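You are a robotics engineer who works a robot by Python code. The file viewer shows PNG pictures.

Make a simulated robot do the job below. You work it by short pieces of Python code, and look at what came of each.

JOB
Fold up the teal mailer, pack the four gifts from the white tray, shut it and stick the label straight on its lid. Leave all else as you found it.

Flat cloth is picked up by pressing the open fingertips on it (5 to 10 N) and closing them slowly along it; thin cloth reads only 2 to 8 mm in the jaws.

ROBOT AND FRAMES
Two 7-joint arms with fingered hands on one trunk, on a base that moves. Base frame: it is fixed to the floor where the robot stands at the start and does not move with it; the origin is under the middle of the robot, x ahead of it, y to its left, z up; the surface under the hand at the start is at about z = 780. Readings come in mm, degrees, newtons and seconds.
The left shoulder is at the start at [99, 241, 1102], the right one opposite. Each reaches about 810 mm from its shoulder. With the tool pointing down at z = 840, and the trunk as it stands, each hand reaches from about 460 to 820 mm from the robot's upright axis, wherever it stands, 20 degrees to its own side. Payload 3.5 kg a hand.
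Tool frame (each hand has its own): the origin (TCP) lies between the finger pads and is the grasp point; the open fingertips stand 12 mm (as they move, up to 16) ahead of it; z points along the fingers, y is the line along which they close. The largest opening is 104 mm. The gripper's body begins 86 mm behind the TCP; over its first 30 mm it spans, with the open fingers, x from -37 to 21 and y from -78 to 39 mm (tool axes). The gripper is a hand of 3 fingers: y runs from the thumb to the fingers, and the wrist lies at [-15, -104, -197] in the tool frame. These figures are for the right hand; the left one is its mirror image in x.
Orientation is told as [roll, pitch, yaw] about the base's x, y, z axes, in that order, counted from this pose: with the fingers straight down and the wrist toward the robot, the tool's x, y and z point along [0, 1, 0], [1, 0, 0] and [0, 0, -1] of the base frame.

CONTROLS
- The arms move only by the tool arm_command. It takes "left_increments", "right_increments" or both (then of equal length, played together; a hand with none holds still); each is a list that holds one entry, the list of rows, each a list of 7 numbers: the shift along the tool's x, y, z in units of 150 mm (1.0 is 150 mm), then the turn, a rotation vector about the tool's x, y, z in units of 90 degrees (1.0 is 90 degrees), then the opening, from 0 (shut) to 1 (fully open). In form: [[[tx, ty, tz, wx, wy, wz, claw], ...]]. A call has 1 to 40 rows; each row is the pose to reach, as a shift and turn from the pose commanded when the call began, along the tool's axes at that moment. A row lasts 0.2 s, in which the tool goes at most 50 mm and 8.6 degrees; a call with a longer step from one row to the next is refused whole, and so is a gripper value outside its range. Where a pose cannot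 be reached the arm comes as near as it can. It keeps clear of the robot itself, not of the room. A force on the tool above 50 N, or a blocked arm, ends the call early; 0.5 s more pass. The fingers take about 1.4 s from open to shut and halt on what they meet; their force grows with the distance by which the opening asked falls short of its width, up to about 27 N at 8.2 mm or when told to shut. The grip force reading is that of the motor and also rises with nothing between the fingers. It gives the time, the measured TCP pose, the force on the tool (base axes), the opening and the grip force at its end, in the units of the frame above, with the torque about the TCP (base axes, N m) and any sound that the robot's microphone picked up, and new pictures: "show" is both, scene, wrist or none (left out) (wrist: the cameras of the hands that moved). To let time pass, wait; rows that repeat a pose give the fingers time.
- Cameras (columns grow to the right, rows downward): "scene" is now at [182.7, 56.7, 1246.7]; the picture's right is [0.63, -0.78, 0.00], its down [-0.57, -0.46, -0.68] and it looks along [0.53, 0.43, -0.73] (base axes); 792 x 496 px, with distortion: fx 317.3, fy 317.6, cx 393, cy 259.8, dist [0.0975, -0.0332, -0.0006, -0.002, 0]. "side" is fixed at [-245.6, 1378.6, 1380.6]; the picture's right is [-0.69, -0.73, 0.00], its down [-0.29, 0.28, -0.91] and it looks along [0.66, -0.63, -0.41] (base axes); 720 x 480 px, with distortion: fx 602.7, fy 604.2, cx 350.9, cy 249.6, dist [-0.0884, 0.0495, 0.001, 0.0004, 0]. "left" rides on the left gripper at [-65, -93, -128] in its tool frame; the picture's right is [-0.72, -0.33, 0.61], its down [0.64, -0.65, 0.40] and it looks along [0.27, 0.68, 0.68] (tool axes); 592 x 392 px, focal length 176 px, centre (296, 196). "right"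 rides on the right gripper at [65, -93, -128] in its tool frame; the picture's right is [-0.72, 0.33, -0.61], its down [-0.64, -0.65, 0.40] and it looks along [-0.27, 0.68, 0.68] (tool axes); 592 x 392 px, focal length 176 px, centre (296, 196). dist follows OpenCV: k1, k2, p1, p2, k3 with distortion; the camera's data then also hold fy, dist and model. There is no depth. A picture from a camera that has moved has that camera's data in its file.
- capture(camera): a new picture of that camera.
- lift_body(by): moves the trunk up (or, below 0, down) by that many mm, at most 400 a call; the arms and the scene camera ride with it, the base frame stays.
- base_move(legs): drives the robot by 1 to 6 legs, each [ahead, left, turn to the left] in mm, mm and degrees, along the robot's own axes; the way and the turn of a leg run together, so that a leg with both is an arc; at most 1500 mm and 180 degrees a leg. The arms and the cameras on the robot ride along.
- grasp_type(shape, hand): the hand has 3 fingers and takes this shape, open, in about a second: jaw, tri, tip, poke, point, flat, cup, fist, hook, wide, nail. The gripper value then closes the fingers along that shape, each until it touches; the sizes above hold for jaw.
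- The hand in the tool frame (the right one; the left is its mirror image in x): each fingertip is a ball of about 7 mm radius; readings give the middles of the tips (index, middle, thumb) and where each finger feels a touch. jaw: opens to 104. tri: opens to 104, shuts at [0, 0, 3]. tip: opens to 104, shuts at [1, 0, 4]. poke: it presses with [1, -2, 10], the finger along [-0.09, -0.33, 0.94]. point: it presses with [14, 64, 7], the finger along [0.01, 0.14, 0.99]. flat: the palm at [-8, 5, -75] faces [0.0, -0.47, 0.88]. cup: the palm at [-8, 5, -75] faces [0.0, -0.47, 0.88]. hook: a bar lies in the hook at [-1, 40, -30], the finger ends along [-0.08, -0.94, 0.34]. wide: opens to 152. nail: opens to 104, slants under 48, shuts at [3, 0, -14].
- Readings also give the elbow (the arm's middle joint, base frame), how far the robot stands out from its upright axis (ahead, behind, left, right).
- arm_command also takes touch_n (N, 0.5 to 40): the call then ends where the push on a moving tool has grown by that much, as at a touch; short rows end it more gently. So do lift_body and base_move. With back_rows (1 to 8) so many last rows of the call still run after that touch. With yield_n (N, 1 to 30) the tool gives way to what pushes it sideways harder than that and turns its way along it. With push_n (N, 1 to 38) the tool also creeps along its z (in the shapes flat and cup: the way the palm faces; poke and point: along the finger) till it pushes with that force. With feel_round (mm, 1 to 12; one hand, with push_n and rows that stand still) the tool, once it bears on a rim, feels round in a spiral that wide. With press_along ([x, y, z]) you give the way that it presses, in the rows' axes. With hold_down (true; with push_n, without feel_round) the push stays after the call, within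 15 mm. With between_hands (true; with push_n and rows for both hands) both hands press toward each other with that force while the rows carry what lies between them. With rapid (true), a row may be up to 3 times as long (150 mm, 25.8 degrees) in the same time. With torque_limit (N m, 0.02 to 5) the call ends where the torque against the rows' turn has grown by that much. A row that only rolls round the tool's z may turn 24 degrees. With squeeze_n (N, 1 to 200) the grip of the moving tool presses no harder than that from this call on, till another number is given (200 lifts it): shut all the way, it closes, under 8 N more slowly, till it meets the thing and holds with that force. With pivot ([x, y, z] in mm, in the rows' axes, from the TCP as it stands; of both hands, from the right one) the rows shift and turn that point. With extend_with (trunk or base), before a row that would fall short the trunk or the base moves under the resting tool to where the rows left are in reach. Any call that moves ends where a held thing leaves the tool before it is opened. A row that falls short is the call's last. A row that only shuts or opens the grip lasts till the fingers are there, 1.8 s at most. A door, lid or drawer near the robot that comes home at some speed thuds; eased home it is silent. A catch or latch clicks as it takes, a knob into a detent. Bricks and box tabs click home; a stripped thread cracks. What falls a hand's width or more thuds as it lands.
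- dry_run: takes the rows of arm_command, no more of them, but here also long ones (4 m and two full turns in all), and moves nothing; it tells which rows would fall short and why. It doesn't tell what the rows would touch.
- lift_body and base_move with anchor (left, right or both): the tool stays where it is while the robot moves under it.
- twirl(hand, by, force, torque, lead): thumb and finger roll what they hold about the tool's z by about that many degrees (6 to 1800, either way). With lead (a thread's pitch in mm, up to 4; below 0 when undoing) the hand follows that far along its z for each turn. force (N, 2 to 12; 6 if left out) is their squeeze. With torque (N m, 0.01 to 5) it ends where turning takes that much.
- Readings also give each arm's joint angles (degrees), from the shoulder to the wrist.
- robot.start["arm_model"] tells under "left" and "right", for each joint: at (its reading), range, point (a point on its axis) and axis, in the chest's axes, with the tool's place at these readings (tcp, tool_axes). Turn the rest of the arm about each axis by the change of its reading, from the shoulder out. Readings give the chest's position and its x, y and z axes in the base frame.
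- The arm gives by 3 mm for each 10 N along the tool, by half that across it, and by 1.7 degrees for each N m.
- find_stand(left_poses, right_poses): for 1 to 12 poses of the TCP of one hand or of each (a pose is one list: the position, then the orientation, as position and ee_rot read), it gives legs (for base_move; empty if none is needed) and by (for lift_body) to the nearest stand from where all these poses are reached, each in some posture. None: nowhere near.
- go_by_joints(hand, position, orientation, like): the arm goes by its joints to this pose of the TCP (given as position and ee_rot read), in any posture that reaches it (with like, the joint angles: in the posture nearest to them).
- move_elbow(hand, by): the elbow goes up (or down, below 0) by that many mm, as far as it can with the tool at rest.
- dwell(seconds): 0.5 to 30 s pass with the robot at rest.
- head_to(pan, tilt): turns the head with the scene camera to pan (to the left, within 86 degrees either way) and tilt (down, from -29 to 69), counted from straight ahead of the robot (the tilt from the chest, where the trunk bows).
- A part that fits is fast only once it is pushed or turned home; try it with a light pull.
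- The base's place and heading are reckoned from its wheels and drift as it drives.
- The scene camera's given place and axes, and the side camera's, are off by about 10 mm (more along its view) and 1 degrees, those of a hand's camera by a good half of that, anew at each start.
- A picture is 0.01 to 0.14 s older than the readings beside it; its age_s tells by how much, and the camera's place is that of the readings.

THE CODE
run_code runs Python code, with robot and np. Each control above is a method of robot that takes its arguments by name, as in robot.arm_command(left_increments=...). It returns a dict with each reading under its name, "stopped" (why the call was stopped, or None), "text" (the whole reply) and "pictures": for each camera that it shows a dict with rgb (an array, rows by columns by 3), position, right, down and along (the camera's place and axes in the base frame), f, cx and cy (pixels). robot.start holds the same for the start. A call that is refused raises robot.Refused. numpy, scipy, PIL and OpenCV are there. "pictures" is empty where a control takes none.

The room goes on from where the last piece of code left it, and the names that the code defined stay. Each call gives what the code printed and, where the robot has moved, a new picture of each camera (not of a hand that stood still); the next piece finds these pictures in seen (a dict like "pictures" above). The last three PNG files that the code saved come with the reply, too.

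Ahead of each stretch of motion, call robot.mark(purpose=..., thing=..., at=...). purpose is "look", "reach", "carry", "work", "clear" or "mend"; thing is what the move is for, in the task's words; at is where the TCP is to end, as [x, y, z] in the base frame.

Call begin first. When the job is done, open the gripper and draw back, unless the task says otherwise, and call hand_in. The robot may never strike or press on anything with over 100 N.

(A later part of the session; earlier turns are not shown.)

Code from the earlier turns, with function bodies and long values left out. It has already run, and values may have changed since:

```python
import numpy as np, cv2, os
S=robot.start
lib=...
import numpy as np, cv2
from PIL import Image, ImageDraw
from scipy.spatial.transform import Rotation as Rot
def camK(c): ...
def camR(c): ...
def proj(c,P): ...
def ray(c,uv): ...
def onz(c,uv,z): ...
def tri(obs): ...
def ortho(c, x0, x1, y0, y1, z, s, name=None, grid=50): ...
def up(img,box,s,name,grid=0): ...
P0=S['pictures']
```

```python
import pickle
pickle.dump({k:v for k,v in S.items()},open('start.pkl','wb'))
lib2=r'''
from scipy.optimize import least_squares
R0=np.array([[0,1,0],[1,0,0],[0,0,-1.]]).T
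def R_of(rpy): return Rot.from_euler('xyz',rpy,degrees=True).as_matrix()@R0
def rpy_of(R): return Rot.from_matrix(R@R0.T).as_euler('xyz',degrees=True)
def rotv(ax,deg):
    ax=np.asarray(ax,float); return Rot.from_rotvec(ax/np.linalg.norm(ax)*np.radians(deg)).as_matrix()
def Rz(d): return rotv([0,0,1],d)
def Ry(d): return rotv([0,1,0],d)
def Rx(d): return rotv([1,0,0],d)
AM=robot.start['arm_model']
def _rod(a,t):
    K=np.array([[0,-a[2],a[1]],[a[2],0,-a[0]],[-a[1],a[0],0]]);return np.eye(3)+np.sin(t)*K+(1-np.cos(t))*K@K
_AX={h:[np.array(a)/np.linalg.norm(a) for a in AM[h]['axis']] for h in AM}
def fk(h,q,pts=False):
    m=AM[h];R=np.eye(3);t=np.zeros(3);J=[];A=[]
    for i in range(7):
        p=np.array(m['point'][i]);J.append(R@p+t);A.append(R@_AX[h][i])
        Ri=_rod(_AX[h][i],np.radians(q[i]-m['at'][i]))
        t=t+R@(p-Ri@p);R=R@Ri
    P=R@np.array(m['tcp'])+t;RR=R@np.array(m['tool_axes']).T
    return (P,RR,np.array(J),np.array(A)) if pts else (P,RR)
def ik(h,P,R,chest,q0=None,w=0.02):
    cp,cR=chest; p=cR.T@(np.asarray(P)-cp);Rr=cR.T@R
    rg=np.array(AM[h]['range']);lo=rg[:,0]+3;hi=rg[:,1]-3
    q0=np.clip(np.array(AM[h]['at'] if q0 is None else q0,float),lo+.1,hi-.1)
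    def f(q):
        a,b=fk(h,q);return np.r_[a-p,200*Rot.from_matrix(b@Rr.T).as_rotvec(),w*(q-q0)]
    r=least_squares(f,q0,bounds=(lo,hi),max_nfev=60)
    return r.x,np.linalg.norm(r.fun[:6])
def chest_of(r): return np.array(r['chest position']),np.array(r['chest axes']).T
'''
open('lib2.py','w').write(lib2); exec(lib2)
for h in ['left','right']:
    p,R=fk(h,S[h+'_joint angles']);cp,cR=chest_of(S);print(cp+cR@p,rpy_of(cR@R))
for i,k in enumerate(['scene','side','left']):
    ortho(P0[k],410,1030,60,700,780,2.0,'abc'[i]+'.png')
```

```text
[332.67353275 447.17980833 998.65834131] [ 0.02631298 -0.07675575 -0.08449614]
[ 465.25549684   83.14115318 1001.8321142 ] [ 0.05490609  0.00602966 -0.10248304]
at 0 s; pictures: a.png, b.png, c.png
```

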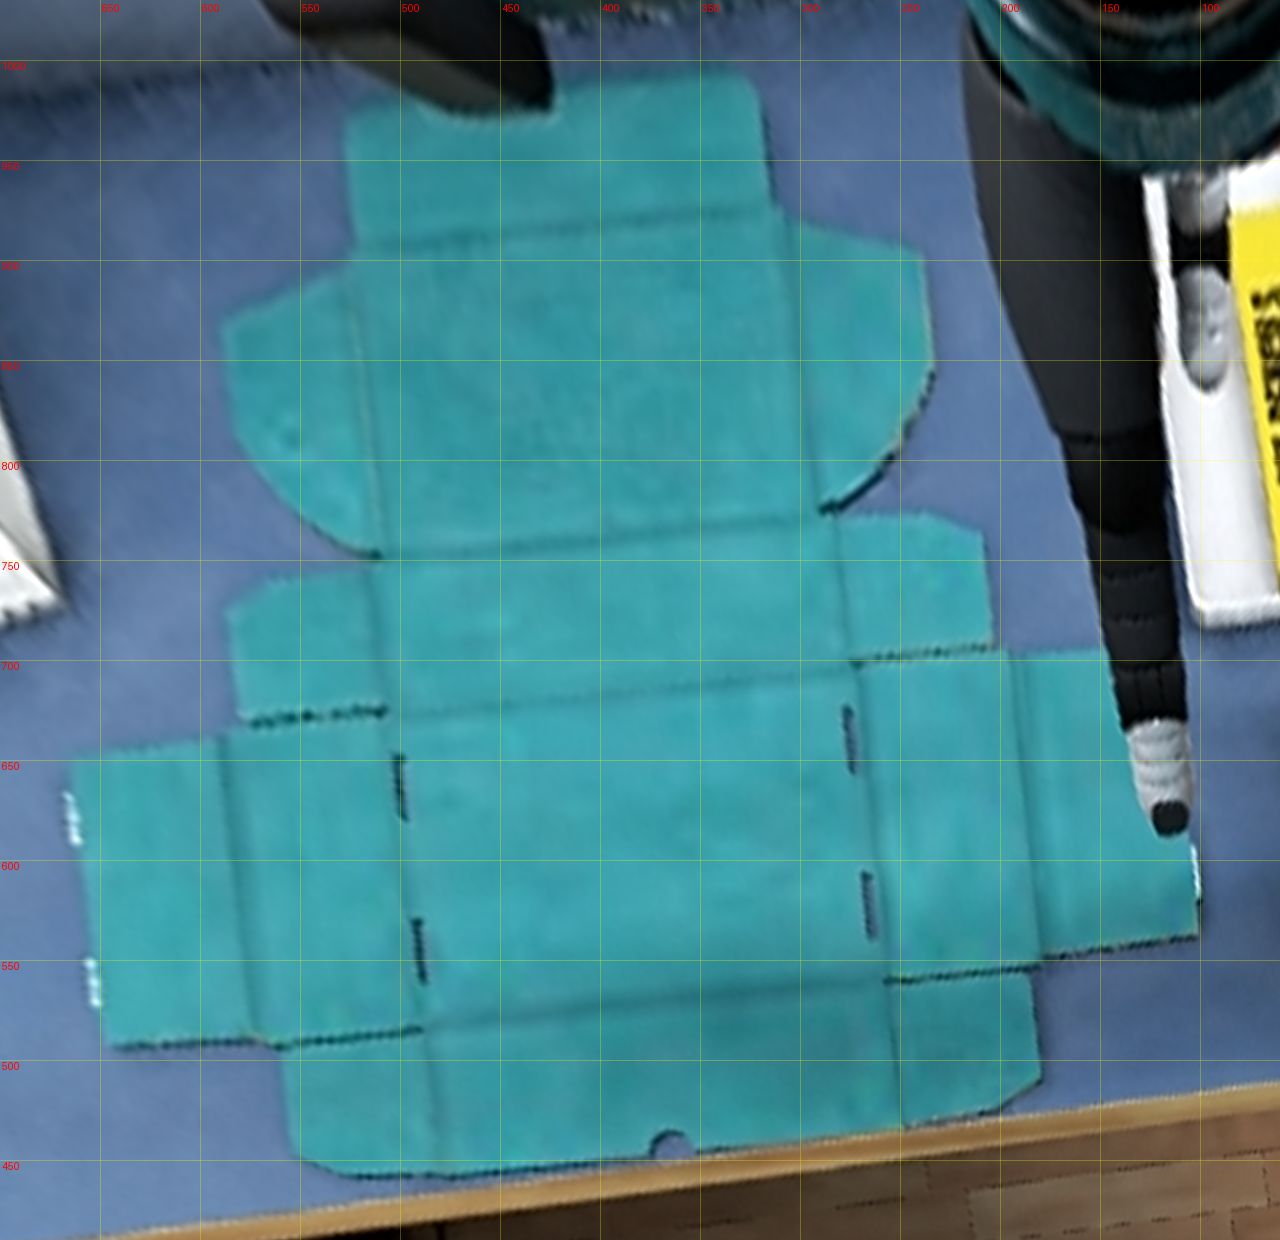

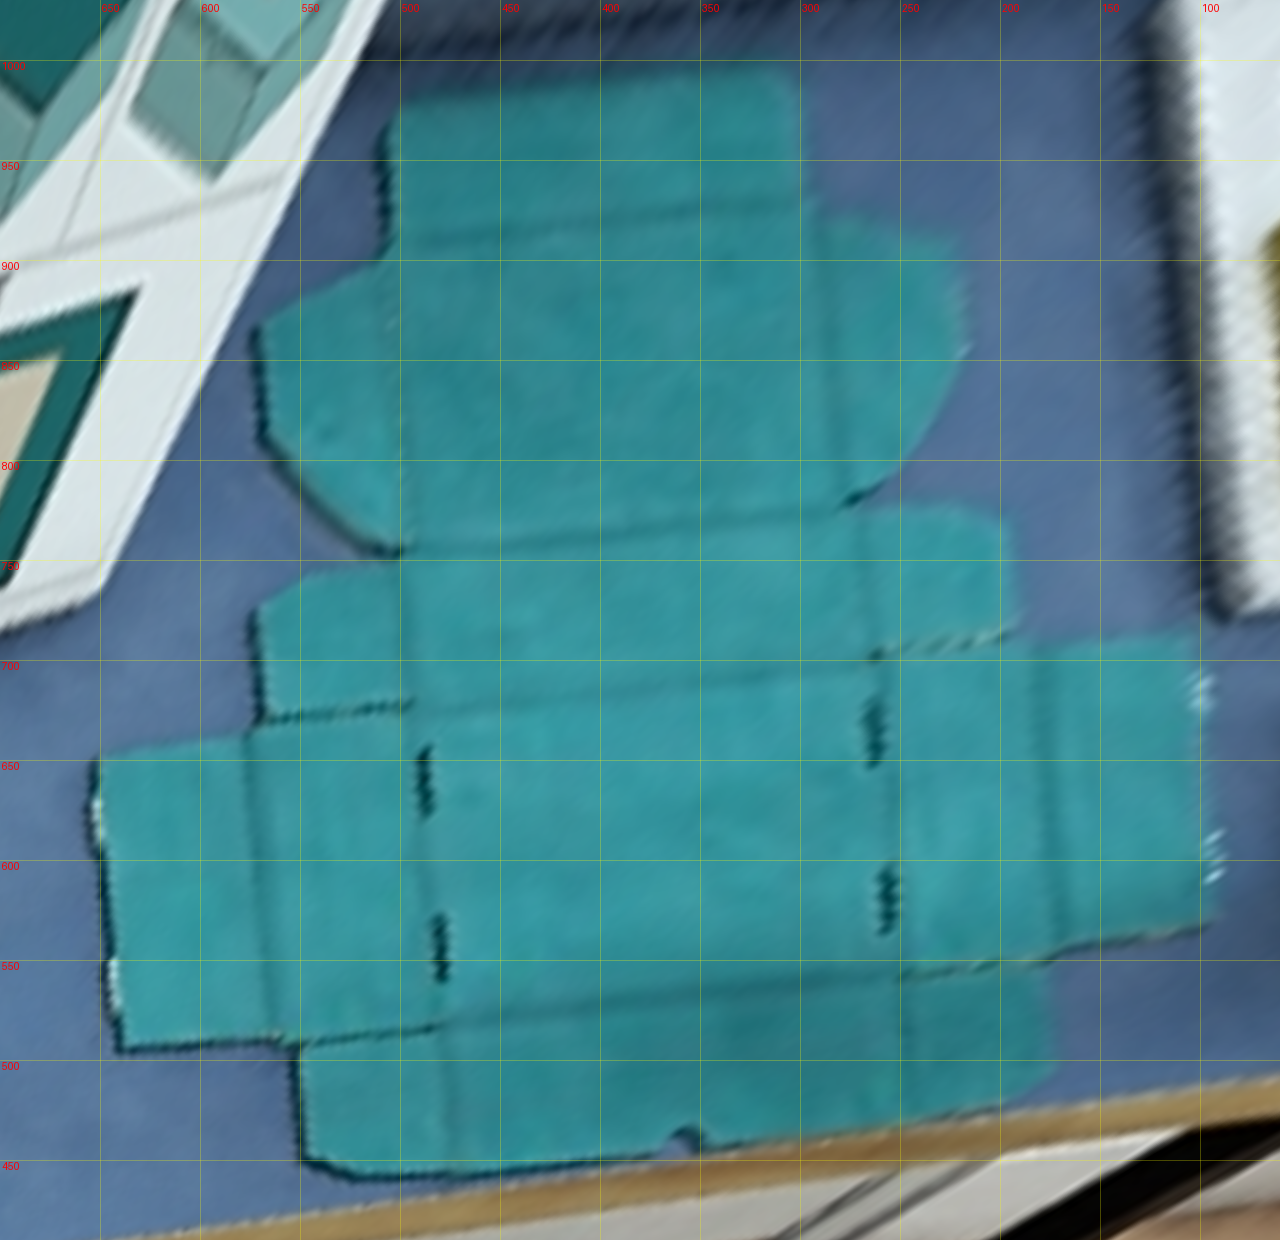

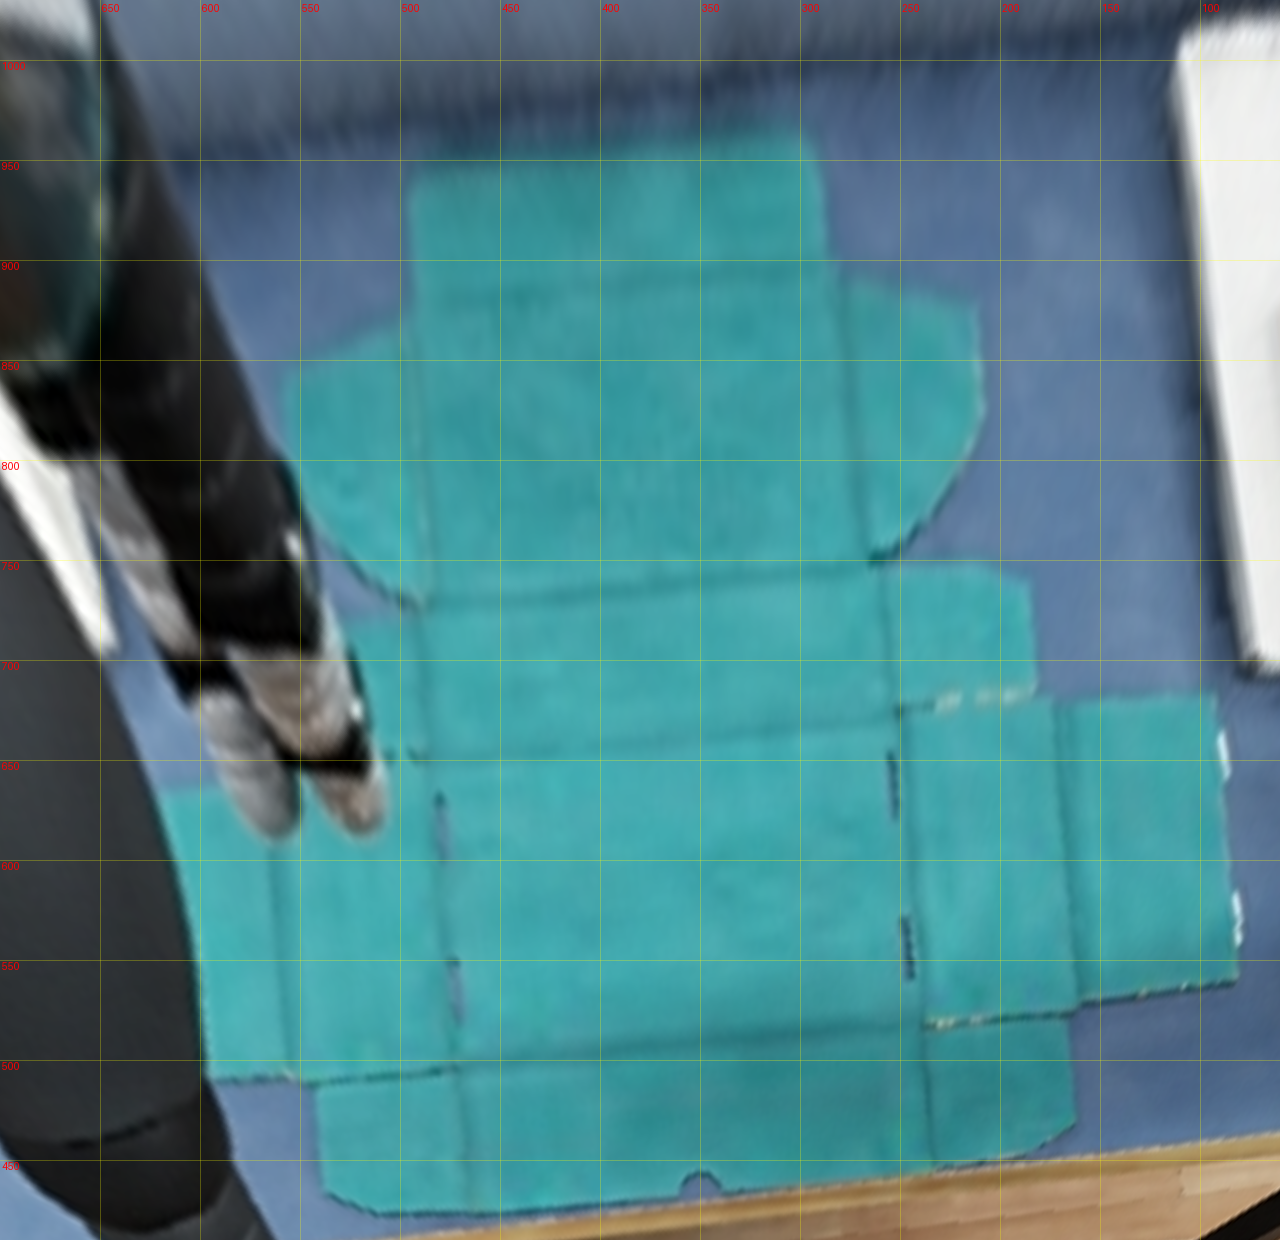

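```python
def tips(r,h):
    return np.array(r[h+'_position'])+np.array(r[h+'_fingertips'])@R_of(r[h+'_ee_rot']).T
def marks(c,P,box,s,name,rad=7):
    x0,y0,x1,y1=box
    up(c['rgb'],box,s,name,grid=10 if s>=6 else 20)
    I=Image.open(name);D=ImageDraw.Draw(I)
    for p in np.reshape(P,(-1,3)):
        u,v=proj(c,p)
        if np.isnan(u): continue
        d=(p-c['position'])@c['along'];r=max(rad*c['f']/d*s,2)
        X=(u-x0+.5)*s;Y=(v-y0+.5)*s
        D.ellipse([X-r,Y-r,X+r,Y+r],outline=(255,0,0));D.ellipse([X-1,Y-1,X+1,Y+1],fill=(255,0,0))
    I.save(name);return I
def sheet(ims,name,cols=3):
    w=max(i.width for i in ims);h=max(i.height for i in ims);n=len(ims)
    O=Image.new('RGB',(w*min(cols,n),h*((n+cols-1)//cols)))
    for k,i in enumerate(ims):O.paste(i,((k%cols)*w,(k//cols)*h))
    O.save(name)
T=np.r_[tips(S,'left'),tips(S,'right')]
ims=[]
for cam,cen in [('scene',(202,200)),('scene',(280,162)),('scene',(520,275)),('scene',(570,215)),('left',(285,187)),('left',(330,295)),('right',(315,195)),('right',(268,305)),('side',(466,195)),('side',(520,212))]:
    ims.append(marks(P0[cam],T,(cen[0]-20,cen[1]-20,cen[0]+20,cen[1]+20),9,'/tmp/t.png').copy())
sheet(ims,'a.png',4)
for cam in P0: print(cam,np.round(proj(P0[cam],T),1).tolist())
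```

```text
scene [[272.8, 172.1], [265.9, 168.8], [188.1, 210.3], [555.5, 225.9], [570.9, 232.8], [517.8, 290.6]]
right [[-1943.4, -936.7], [-2428.2, -1216.1], [nan, nan], [306.1, 190.1], [315.5, 199.6], [267.7, 297.1]]
left [[284.9, 191.2], [276.0, 200.5], [326.0, 297.4], [465.8, -81.8], [480.1, -95.7], [645.4, -168.8]]
side [[476.2, 199.5], [470.9, 202.2], [527.8, 215.8], [516.3, 153.6], [519.8, 152.9], [560.9, 162.3]]
at 0 s; pictures: t.png, a.png
```

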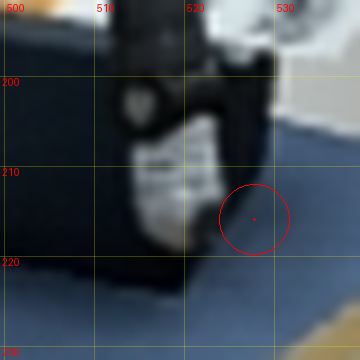

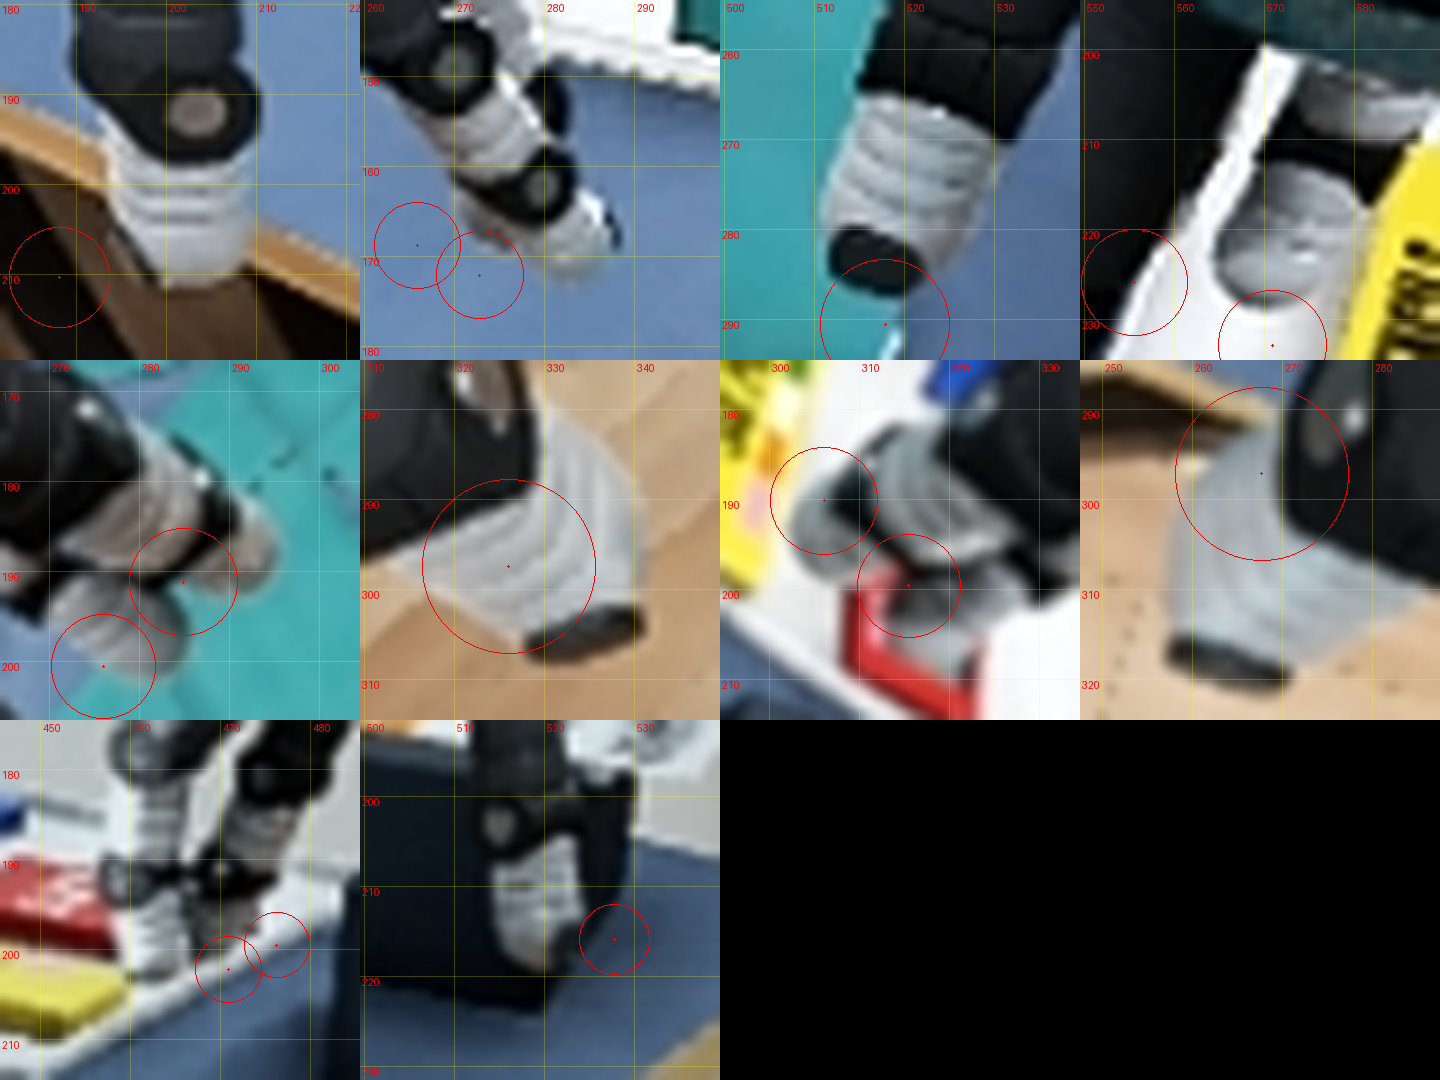

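```python
lib3=r'''
def fixcam(c,d):
    # d: shift (camera axes, mm) and turn (camera axes, deg)
    R=camR(c); o=dict(c); o['position']=c['position']+np.asarray(d[:3])@R
    R2=Rot.from_rotvec(np.radians(d[3:6])).as_matrix().T@R
    o['right'],o['down'],o['along']=R2; return o
def tips(r,h):
    return np.array(r[h+'_position'])+np.array(r[h+'_fingertips'])@R_of(r[h+'_ee_rot']).T
'''
open('lib3.py','w').write(lib3); exec(lib3)
def o2px(c,pts,x1,y1,s,z=780):
    return {k:proj(c,np.array([x1-(v[1]+.5)/s,y1-(v[0]+.5)/s,z])) for k,v in pts.items()}
pa=dict(sLB=(401,787),sLF=(419,951),sRB=(850,739),sRF=(869,905),notch=(671,1131),cFL=(422,1029),cFR=(885,981),cBL=(386,711),cBR=(852,663),iRF=(1198,934),iLF=(106,1046),iLB=(71,760),eFR=(1041,1079),eFL=(293,1153),eBR=(982,533),eBL=(226,610),dR=(921,254),dL=(221,323),rR=(820,511),rL=(381,555))
pb=dict(sLB=(425,781),sLF=(441,947),sRB=(875,732),sRF=(888,901),notch=(686,1127),cFL=(441,1027),cFR=(897,977),cBL=(412,705),cBR=(871,657),iRF=(1216,925),iLF=(121,1048),iLB=(98,758),eFR=(1056,1068),eFL=(306,1158),eBR=(1010,521),eBL=(258,608),dR=(958,236),dL=(258,325),rR=(845,503),rL=(405,550))
pc=dict(sLB=(442,826),sLF=(456,991),sRB=(893,786),sRF=(908,947),notch=(701,1172),cFL=(458,1070),cFR=(924,1026),cBR=(896,711),iRF=(1238,980),eFR=(1075,1122),eFL=(326,1192),eBR=(1029,581),dR=(975,303),dL=(281,375),rR=(870,557),rL=(420,603))
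pr=dict(sLB=(371,476),sLF=(383,590),sRB=(684,443),sRF=(695,556),notch=(554,715),cFR=(706,610),cBL=(363,425),cBR=(682,388),iRF=(927,577),eFR=(814,680),eBR=(779,301),eBL=(255,355),dR=(738,107),dL=(256,161),rR=(664,284))
OBS0={'scene':o2px(P0['scene'],pa,1030,700,2),'side':o2px(P0['side'],pb,1030,700,2),'left':o2px(P0['left'],pc,1030,700,2),'right':o2px(P0['right'],pr,950,750,1.4)}
TO0={'scene':[(0,(282.5,167.8)),(2,(202,206)),(3,(570.5,222.5)),(5,(518,280))],'left':[(0,(289.5,187.5)),(1,(279.5,196.5)),(2,(331,297))],'right':[(3,(308,193)),(4,(317,203.5)),(5,(267,308))],'side':[(1,(462.5,199.5)),(0,(468,197)),(2,(519,215))]}
T0=T.copy()
names=list(pa);cams=['scene','side','left','right']
x0=np.r_[np.zeros(24),782,np.array([[1030-pa[n][1]/2,700-pa[n][0]/2,0] for n in names]).ravel()]
def f(x):
    r=[];pts=x[25:].reshape(-1,3)+[0,0,x[24]]
    for i,k in enumerate(cams):
        d=x[6*i:6*i+6];c=fixcam(P0[k],d)
        sg=np.array([7,7,10,.7,.7,.7])*(1 if i<2 else .6); r+=list(d/sg)
        for n,uv in OBS0[k].items(): r+=list((proj(c,pts[names.index(n)])-uv)/0.6)
        for j,uv in TO0[k]: r+=list((proj(c,T0[j])-uv)/(1.2 if j%3<2 or i<2 else 2.5))
    r.append((x[24]-782)/5); r+=list(x[25:].reshape(-1,3)[:,2]/np.array([.2 if n[0] in 'sc' else 5 for n in names]))
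    return np.array(r)
r=least_squares(f,x0,loss='soft_l1');x=r.x
print(r.cost);CAL={k:x[6*i:6*i+6] for i,k in enumerate(cams)};print({k:np.round(v,2) for k,v in CAL.items()},x[24])
PT={n:p+[0,0,x[24]] for n,p in zip(names,x[25:].reshape(-1,3))}
cen=np.mean([PT[k] for k in ['sLB','sLF','sRB','sRF']],0)
dv=PT['sLB']+PT['sLF']-PT['sRB']-PT['sRF'];ang=np.degrees(np.arctan2(-dv[0],dv[1]));print(cen,ang)
for n in names: print(n,np.round((PT[n]-cen)@Rz(ang),1))
```

```text
31.766707515818453
{'scene': array([-8.010e+00,  1.940e+00, -1.595e+01, -1.090e+00,  1.000e-02,
        2.600e-01]), 'side': array([ 0.75, -0.55,  2.75, -0.25,  0.79, -0.24]), 'left': array([-3.67,  2.29,  2.34, -0.5 , -0.3 , -0.36]), 'right': array([ 0.33, -3.91,  4.22,  0.26, -0.49,  0.1 ])} 783.6557196569146
[582.54297807 372.00897486 783.66115335] 5.976914043000148
sLB [ 40.5 111.8   0. ]
sLF [-40.5 111.8  -0. ]
sRB [  40.3 -111.9    0. ]
sRF [ -40.3 -111.7    0. ]
notch [-140.9   -0.5   -0.3]
cFL [-79.  115.3  -0. ]
cFR [ -78.5 -115.5   -0. ]
cBL [ 77.6 114.2  -0. ]
cBR [  77.7 -115.9   -0. ]
iRF [-7.110e+01 -2.727e+02 -2.000e-01]
iLF [-70.4 272.5  -1.1]
iLB [ 6.960e+01  2.709e+02 -2.000e-01]
eFR [-134.  -186.2   -0.3]
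eFL [-133.1  186.2   -0.8]
eBR [ 133.8 -188.     0.3]
eBL [133.5 185.1   0.4]
dR [ 271.1 -173.2    0.8]
dL [2.700e+02 1.705e+02 2.000e-01]
rR [ 152.6 -109.5    0.3]
rL [153.9 109.5  -0.8]
at 0 s; pictures: none, as the robot has not moved
```

```python
lib4=r'''
def inframe(c,cen,ang):
    # camera expressed in a frame with origin cen (x,y; z kept) turned by ang
    R=Rz(ang);o=dict(c);o['position']=(c['position']-np.array([cen[0],cen[1],0]))@R
    for k in ('right','down','along'):o[k]=np.asarray(c[k])@R
    return o
def C(pics,k): return fixcam(pics[k],CAL[k])
'''
open('lib4.py','w').write(lib4); exec(lib4)
CEN=cen.copy();ANG=ang
B0={k:inframe(C(P0,k),CEN,ANG) for k in cams}
ortho(B0['scene'],-180,420,-300,300,783.5,2.4,'a.png',20)
up(P0['scene']['rgb'],(535,185,725,395),7,'b.png',10)
up(P0['side']['rgb'],(355,165,560,240),7,'c.png',10)
```

```text
at 0 s; pictures: a.png, b.png, c.png
```

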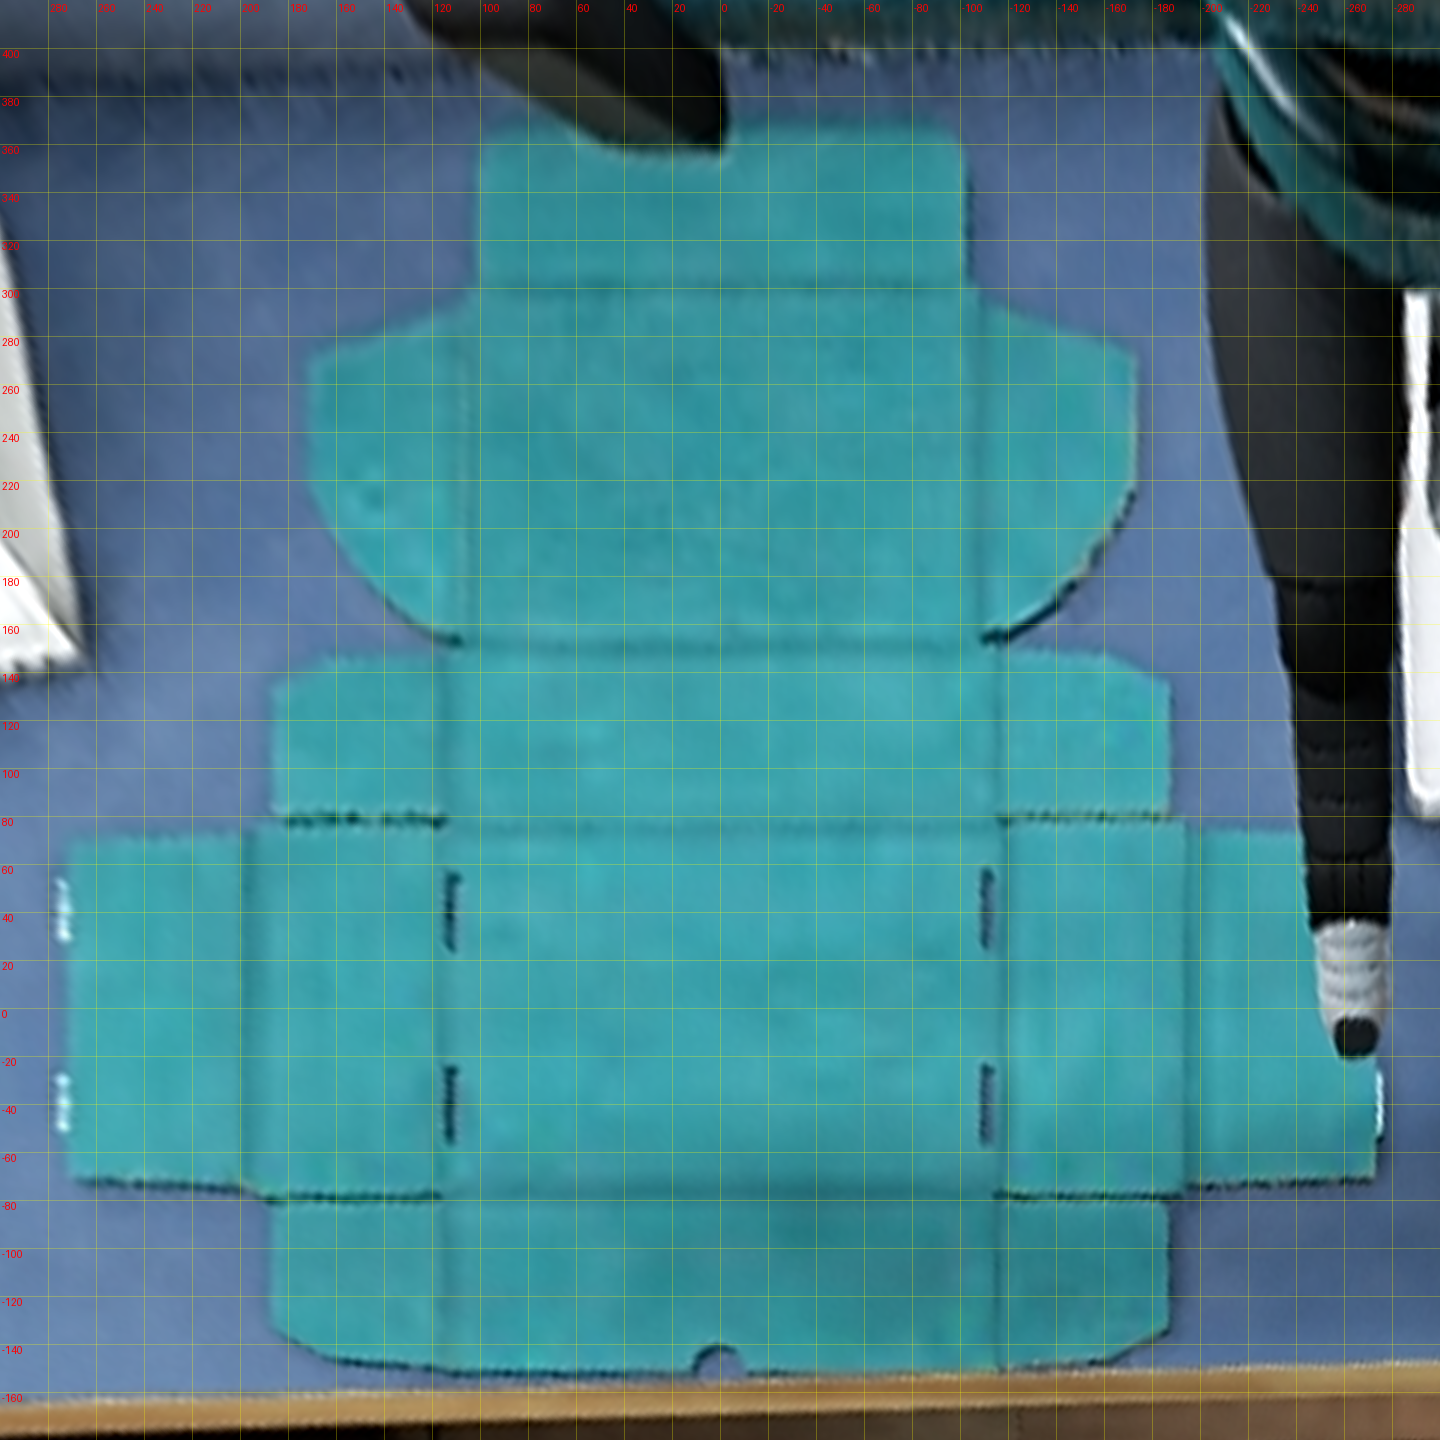

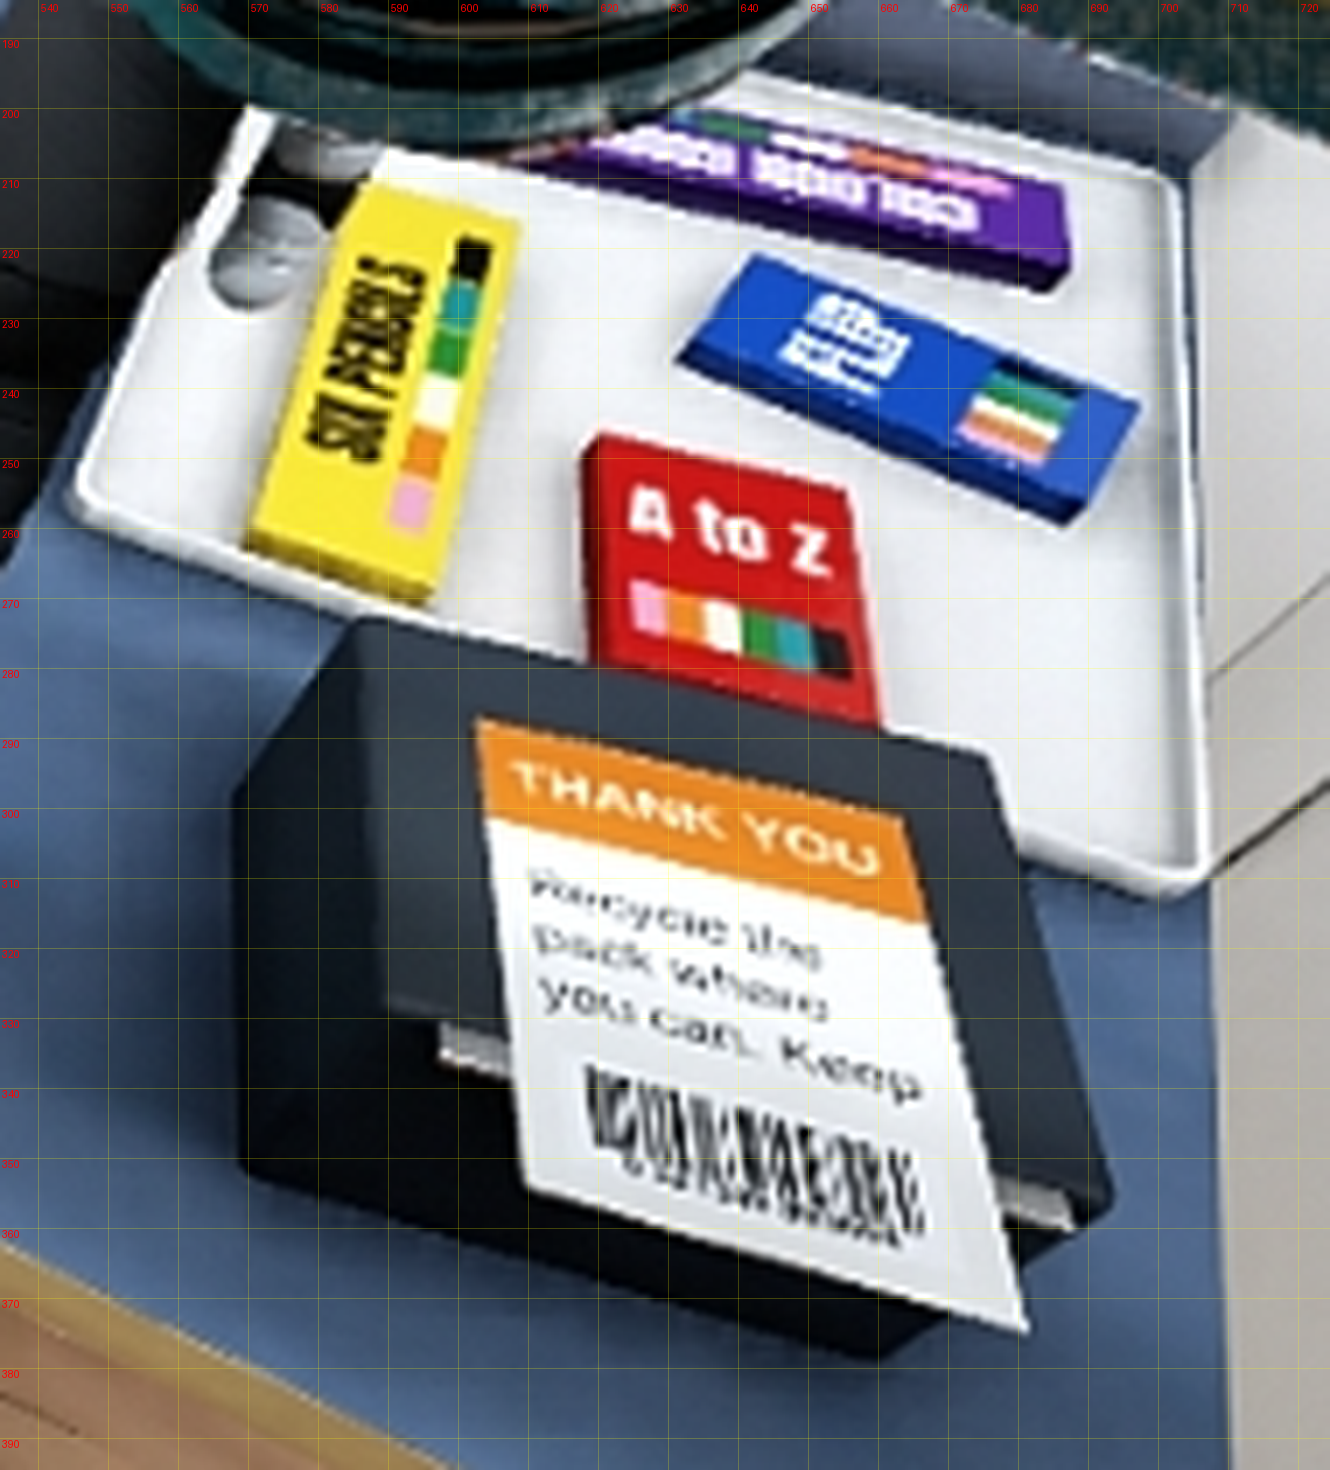

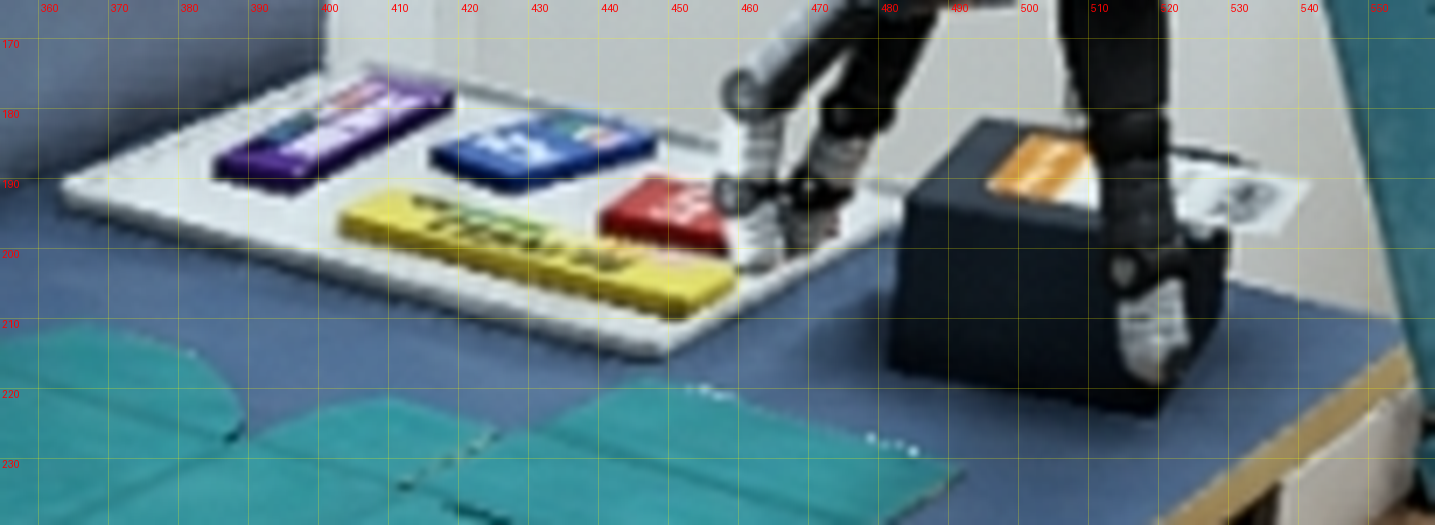

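```python
def T2(a,b): 
    p,e=tri([(B0['scene'],a),(B0['side'],b)]);return np.round(p,1),[x.tolist() for x in e]
print('label far-left',T2((602.5,287),(495,192)))
print('label far-right',T2((663.5,301.3),(503,183.5)))
print('label near-left',T2((609.5,354),(535.5,198)))
print('label near-right',T2((681.5,375),(542,190)))
print('disp top far-left',T2((585,272.5),(484,192)))
print('disp top far-right',T2((675.5,292),(494.5,181.5)))
print('disp bot far-left',T2((567,298),(481.5,217.5)))
print('disp bot near-left',T2((568.5,351.5),(519.5,224)))
print('yellow far-left',T2((586,210),(403,195)),'near-left',T2((570.5,259.5),(450.5,206.5)),'near-right',T2((596.5,267.5),(459,203)))
print('blue near-left',T2((631.5,233),(427.5,189)),'far-left',T2((642,220.7),(416,186)),'near-right',T2((689.5,255.5),(448,184.5)))
print('red far-left',T2((619.7,246),(440.5,193.5)),'far-right',T2((655.5,254),(448,189.5)))
print('purple near-right',T2((687.5,219.5),(419,178)))
print('card corner',T2((346.5,162.5),(287,277)),'top',T2((360,29),(226,151.5)))
print('card far bottom',onz(B0['side'],(146,377),782))
# reach study
def chest_at(u,dz=0,v=0): return np.array([u+81.8,v,1104.9+dz]),np.array(S['chest axes']).T
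def ori(yaw=0,pitch=0,roll=0): return Rz(yaw)@Ry(-pitch)@Rx(roll)@R0   # pitch>0: tool z leans forward
tests=[('hold',(0,40,795),ori(-30,0)),('front scoop',(-110,0,830),ori(0,45)),('front top',(-70,0,850),ori(0,0)),('side scoop front',(-30,230,830),ori(0,45)),('side scoop',(0,240,830),ori(-80,40)),('back ear',(115,150,830),ori(-70,40)),('back ear pinch',(115,116,840),ori(-90,0)),('lid',(100,0,1000),ori(0,60)),('dust',(230,170,800),ori(-40,20)),('inner',(0,80,830),ori(-90,0)),('inner2',(0,80,830),ori(90,0))]
for u,dz in [(-520,0),(-480,80),(-520,80),(-560,0),(-560,80)]:
    print(u,dz)
    for n,p,R in tests:
        q,e=ik('left',p,R,chest_at(u,dz),[20,40,20,100,30,-60,0]);print('   ',n,np.round(q),round(e,1))
```

```text
label far-left (array([ -14.8, -375.8,  854.1]), [[-0.3, 0.7], [-0.2, -0.3]])
label far-right (array([  -1. , -449.8,  858.1]), [[-0.4, 0.8], [-0.3, -0.3]])
label near-left (array([-124. , -402.5,  853.5]), [[0.3, -1.1], [0.4, 0.4]])
label near-right (array([-108.8, -477.3,  854.9]), [[0.0, -0.2], [0.1, 0.1]])
disp top far-left (array([   3.2, -348.1,  855.4]), [[0.1, -0.4], [0.1, 0.2]])
disp top far-right (array([  33.2, -465. ,  853. ]), [[-0.4, 0.8], [-0.2, -0.3]])
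disp bot far-left (array([   4.2, -348.5,  781.7]), [[-0.2, 0.4], [-0.2, -0.2]])
disp bot near-left (array([ -99.1, -373.8,  781.6]), [[-0.1, 0.1], [-0.0, -0.0]])
yellow far-left (array([ 254.9, -322.9,  796.6]), [[-0.2, 0.4], [-0.1, -0.2]]) near-left (array([  92.9, -330.6,  794.7]), [[0.5, -1.1], [0.4, 0.7]]) near-right (array([  92.4, -374. ,  795.8]), [[-0.0, -0.0], [-0.0, 0.0]])
blue near-left (array([ 225.9, -412.6,  797.8]), [[0.2, -0.5], [0.1, 0.3]]) far-left (array([ 278.1, -425.3,  795. ]), [[-0.3, 0.6], [-0.2, -0.3]]) near-right (array([ 212.7, -508.2,  794.6]), [[-0.5, 0.8], [-0.3, -0.4]])
red far-left (array([ 170.7, -398.7,  799.8]), [[0.1, -0.3], [0.1, 0.2]]) far-right (array([ 180.8, -456. ,  797.8]), [[-0.4, 0.7], [-0.2, -0.4]])
purple near-right (array([ 317. , -497.2,  798.8]), [[-1.2, 1.9], [-0.5, -1.1]])
card corner (array([148.1, 264.2, 781.9]), [[-0.0, 0.2], [-0.1, -0.2]]) top (array([ 290.3,  294.5, 1044.3]), [[0.0, -0.3], [0.0, 0.3]])
card far bottom [[ 60.7012307  676.89177645 782.        ]]
-520 0
    hold [ 37.   2. -29. 111.  13. -93.   6.] 0.0
    front scoop [ -0.   3. -59. 125. -76. -63.  56.] 0.0
    front top [  74.   13.  -76.  121.   29. -112.   86.] 0.1
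    side scoop front [-10.  -1.   2. 136.   4. -31.  -4.] 0.0
    side scoop [  38.   18.   18.   79.   89. -105.  -74.] 0.0
    back ear [ 51.   7.  11.  63.  75. -87. -77.] 0.0
    back ear pinch [  73.    2.  -10.   48.   48. -101.  -74.] 0.0
    lid [ 30. -18. -32. 109. -53. -45.  32.] 0.0
    dust [ 64.   5.  -0.  47.  46. -59. -53.] 0.0
    inner [  53.   11.  -23.   92.   61. -103.  -48.] 0.0
    inner2 [  34.  -20.  -25.   96.  -53. -112.   88.] 81.4
-480 80
    hold [ 23.   4. -30. 111.   7. -81.   3.] 0.0
    front scoop [-35. -20. -33. 113.  43.  20. -77.] 0.1
    front top [ 14. -11. -44. 122. -31. -99.  29.] 0.0
    side scoop front [-21.  -1.   2. 126.  12. -10. -13.] 0.0
    side scoop [  28.   16.   20.   77.   88. -104.  -86.] 0.0
    back ear [ 41.   6.  13.  64.  76. -85. -86.] 0.0
    back ear pinch [ 59.   6. -15.  61.  52. -96. -73.] 0.0
    lid [ 22.  -7. -41. 110. -67. -46.  53.] 0.0
    dust [ 52.   6.  -1.  53.  50. -54. -57.] 0.0
    inner [ 40.  15. -26.  97.  58. -94. -52.] 0.0
    inner2 [  26.  -20.  -27.   94.  -52. -112.   96.] 51.8
-520 80
    hold [ 29.   2. -28. 103.   9. -79.   1.] 0.0
    front scoop [  3.   9. -62. 111. -81. -64.  76.] 0.0
    front top [ 20. -12. -40. 116. -27. -98.  29.] 0.0
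    side scoop front [-13.  -2.   2. 121.  11. -14. -12.] 0.0
    side scoop [  36.   19.   14.   65.   88. -100.  -90.] 0.0
    back ear [ 52.   5.  18.  45.  70. -85. -94.] 0.0
    back ear pinch [ 70.   0.  -7.  38.  43. -91. -84.] 0.1
    lid [ 27.  -9. -37. 102. -65. -42.  54.] 0.0
    dust [ 70.   2.  14.  20.  46. -47. -77.] 0.2
    inner [ 46.  10. -23.  86.  56. -95. -58.] 0.0
    inner2 [  37.  -20.  -23.   81.  -46. -112.   99.] 45.0
-560 0
    hold [ 42.   1. -27. 101.  15. -89.   3.] 0.0
    front scoop [  3.  -0. -53. 122. -70. -58.  53.] 0.0
    front top [  62.    8.  -61.  114.   16. -112.   66.] 0.1
    side scoop front [ -2.  -0.   1. 130.   2. -34.  -2.] 0.0
    side scoop [  46.   19.   15.   66.   87. -103.  -80.] 0.0
    back ear [ 63.   6.  17.  43.  68. -86. -86.] 0.1
    back ear pinch [ 91.   0. -21.  12.  58. -86. -87.] 6.5
    lid [ 35. -20. -27. 101. -52. -41.  33.] 0.0
    dust [ 82.   5.  -1.  12.  56. -46. -70.] 7.8
    inner [  58.    7.  -20.   80.   57. -102.  -55.] 0.0
    inner2 [  47.  -20.  -21.   80.  -45. -112.   92.] 71.5
-560 80
    hold [ 35.  -0. -26.  93.  11. -76.  -2.] 0.0
    front scoop [  6.   6. -57. 108. -77. -59.  74.] 0.0
    front top [ 27. -13. -36. 108. -23. -95.  29.] 0.0
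    side scoop front [ -5.  -2.   2. 116.  10. -16. -11.] 0.0
    side scoop [  48.   15.   20.   49.   76. -104.  -97.] 0.0
    back ear [  70.   10.    6.   12.   81.  -77. -109.] 6.2
    back ear pinch [ 84.   1. -34.  12.  70. -76. -92.] 15.8
    lid [ 33. -10. -34.  94. -65. -40.  57.] 0.1
    dust [ 75.   5. -12.  11.  72. -36. -78.] 28.1
    inner [ 52.   6. -20.  73.  53. -94. -65.] 0.0
    inner2 [  72.  -20.  -41.   29.   -5. -112.  122.] 27.0
at 0 s; pictures: none, as the robot has not moved
```

```python
def brief(r,hands=('left','right')):
    print('t',r['clock'],'stopped',r['stopped'],[ (k,r[k]) for k in r if 'sound' in k or 'heard' in k])
    for h in hands: print(h,r[h+'_position'],r[h+'_ee_rot'],'F',r[h+'_ft_force'],'M',r[h+'_moment'],'w',r[h+'_grip_width'],r[h+'_grasp_force'],'q',r[h+'_joint angles'])
tgt=CEN[:2]+(Rz(ANG)@[-470,0,0])[:2]
d=Rz(-0.1-2.95)@np.r_[tgt-np.array([-2.2,-1.2]),0]
robot.mark(purpose='reach',thing='teal mailer',at=[float(CEN[0]),float(CEN[1]),1000.])
r=robot.base_move(legs=[[float(d[0]),float(d[1]),5.9]])
print(r['text'])
r1=r
r=robot.head_to(pan=0,tilt=38)
print(r['text']); r2=r
```

```text
clock: 2.5
left_position: [407.6, 809.1, 1000.0]
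left_ee_rot: [0.0, -0.1, 5.5]
left_ft_force: [0.6, -0.7, -0.2]
left_moment: [0.01, 0.02, -0.01]
left_grip_width: 103.4
left_grasp_force: 0.1
left_shape: jaw
left_fingertips: [[-5.1, 58.4, 2.7], [11.6, 58.7, 4.3], [-0.5, -59.0, 2.7]]
left_joint angles: [-5.1, 59.0, 67.6, 135.3, 83.6, -108.1, 16.7]
left_elbow: [140.9, 845.6, 971.0]
right_position: [574.8, 461.1, 1001.8]
right_ee_rot: [-0.1, -0.1, 5.6]
right_ft_force: [0.9, -0.7, 0.7]
right_moment: [0.02, 0.01, 0.0]
right_grip_width: 103.7
right_grasp_force: 0.1
right_shape: jaw
right_fingertips: [[6.4, 58.0, 2.7], [-11.0, 58.8, 4.3], [-0.8, -59.3, 1.5]]
right_joint angles: [108.2, -2.2, -76.2, 100.0, -120.1, 108.0, -86.5]
right_elbow: [535.2, 167.9, 1139.5]
trunk travel left (down, up): [-200.0, 554.0]
robot x, y, heading: [116.8, 333.2, 5.6]
stands out: [541.0, 240.0, 577.0, 295.0]
chest position: [199.3, 339.6, 1106.7]
chest axes: [[0.9705, 0.0957, -0.2215], [-0.0982, 0.9952, -0.0003], [0.2204, 0.022, 0.9752]]
head pan, tilt: [39.0, 46.8]
clock: 4.0
left_position: [407.7, 809.3, 1000.3]
left_ee_rot: [0.0, -0.1, 5.5]
left_ft_force: [0.0, -0.5, 0.9]
left_moment: [0.04, 0.0, 0.03]
left_grip_width: 103.4
left_grasp_force: 0.1
left_shape: jaw
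left_fingertips: [[-5.1, 58.4, 2.7], [11.6, 58.7, 4.3], [-0.5, -59.0, 2.7]]
left_joint angles: [-5.1, 59.0, 67.6, 135.3, 83.6, -108.1, 16.7]
left_elbow: [137.7, 849.6, 970.5]
right_position: [574.8, 461.2, 1001.9]
right_ee_rot: [-0.1, -0.1, 5.6]
right_ft_force: [-0.1, 0.0, -0.1]
right_moment: [0.02, 0.03, 0.01]
right_grip_width: 103.7
right_grasp_force: 0.1
right_shape: jaw
right_fingertips: [[6.4, 58.0, 2.7], [-11.0, 58.8, 4.3], [-0.8, -59.3, 1.5]]
right_joint angles: [108.2, -2.2, -76.2, 100.0, -120.1, 108.1, -86.5]
right_elbow: [538.1, 170.8, 1135.5]
trunk travel left (down, up): [-200.0, 554.0]
robot x, y, heading: [116.9, 333.7, 5.6]
stands out: [541.0, 240.0, 577.0, 296.0]
chest position: [199.4, 339.8, 1106.7]
chest axes: [[0.9705, 0.0957, -0.2213], [-0.0982, 0.9952, 0.0], [0.2203, 0.0217, 0.9752]]
head pan, tilt: [0.0, 38.0]
at 4 s; pictures: scene, right, left, side
```

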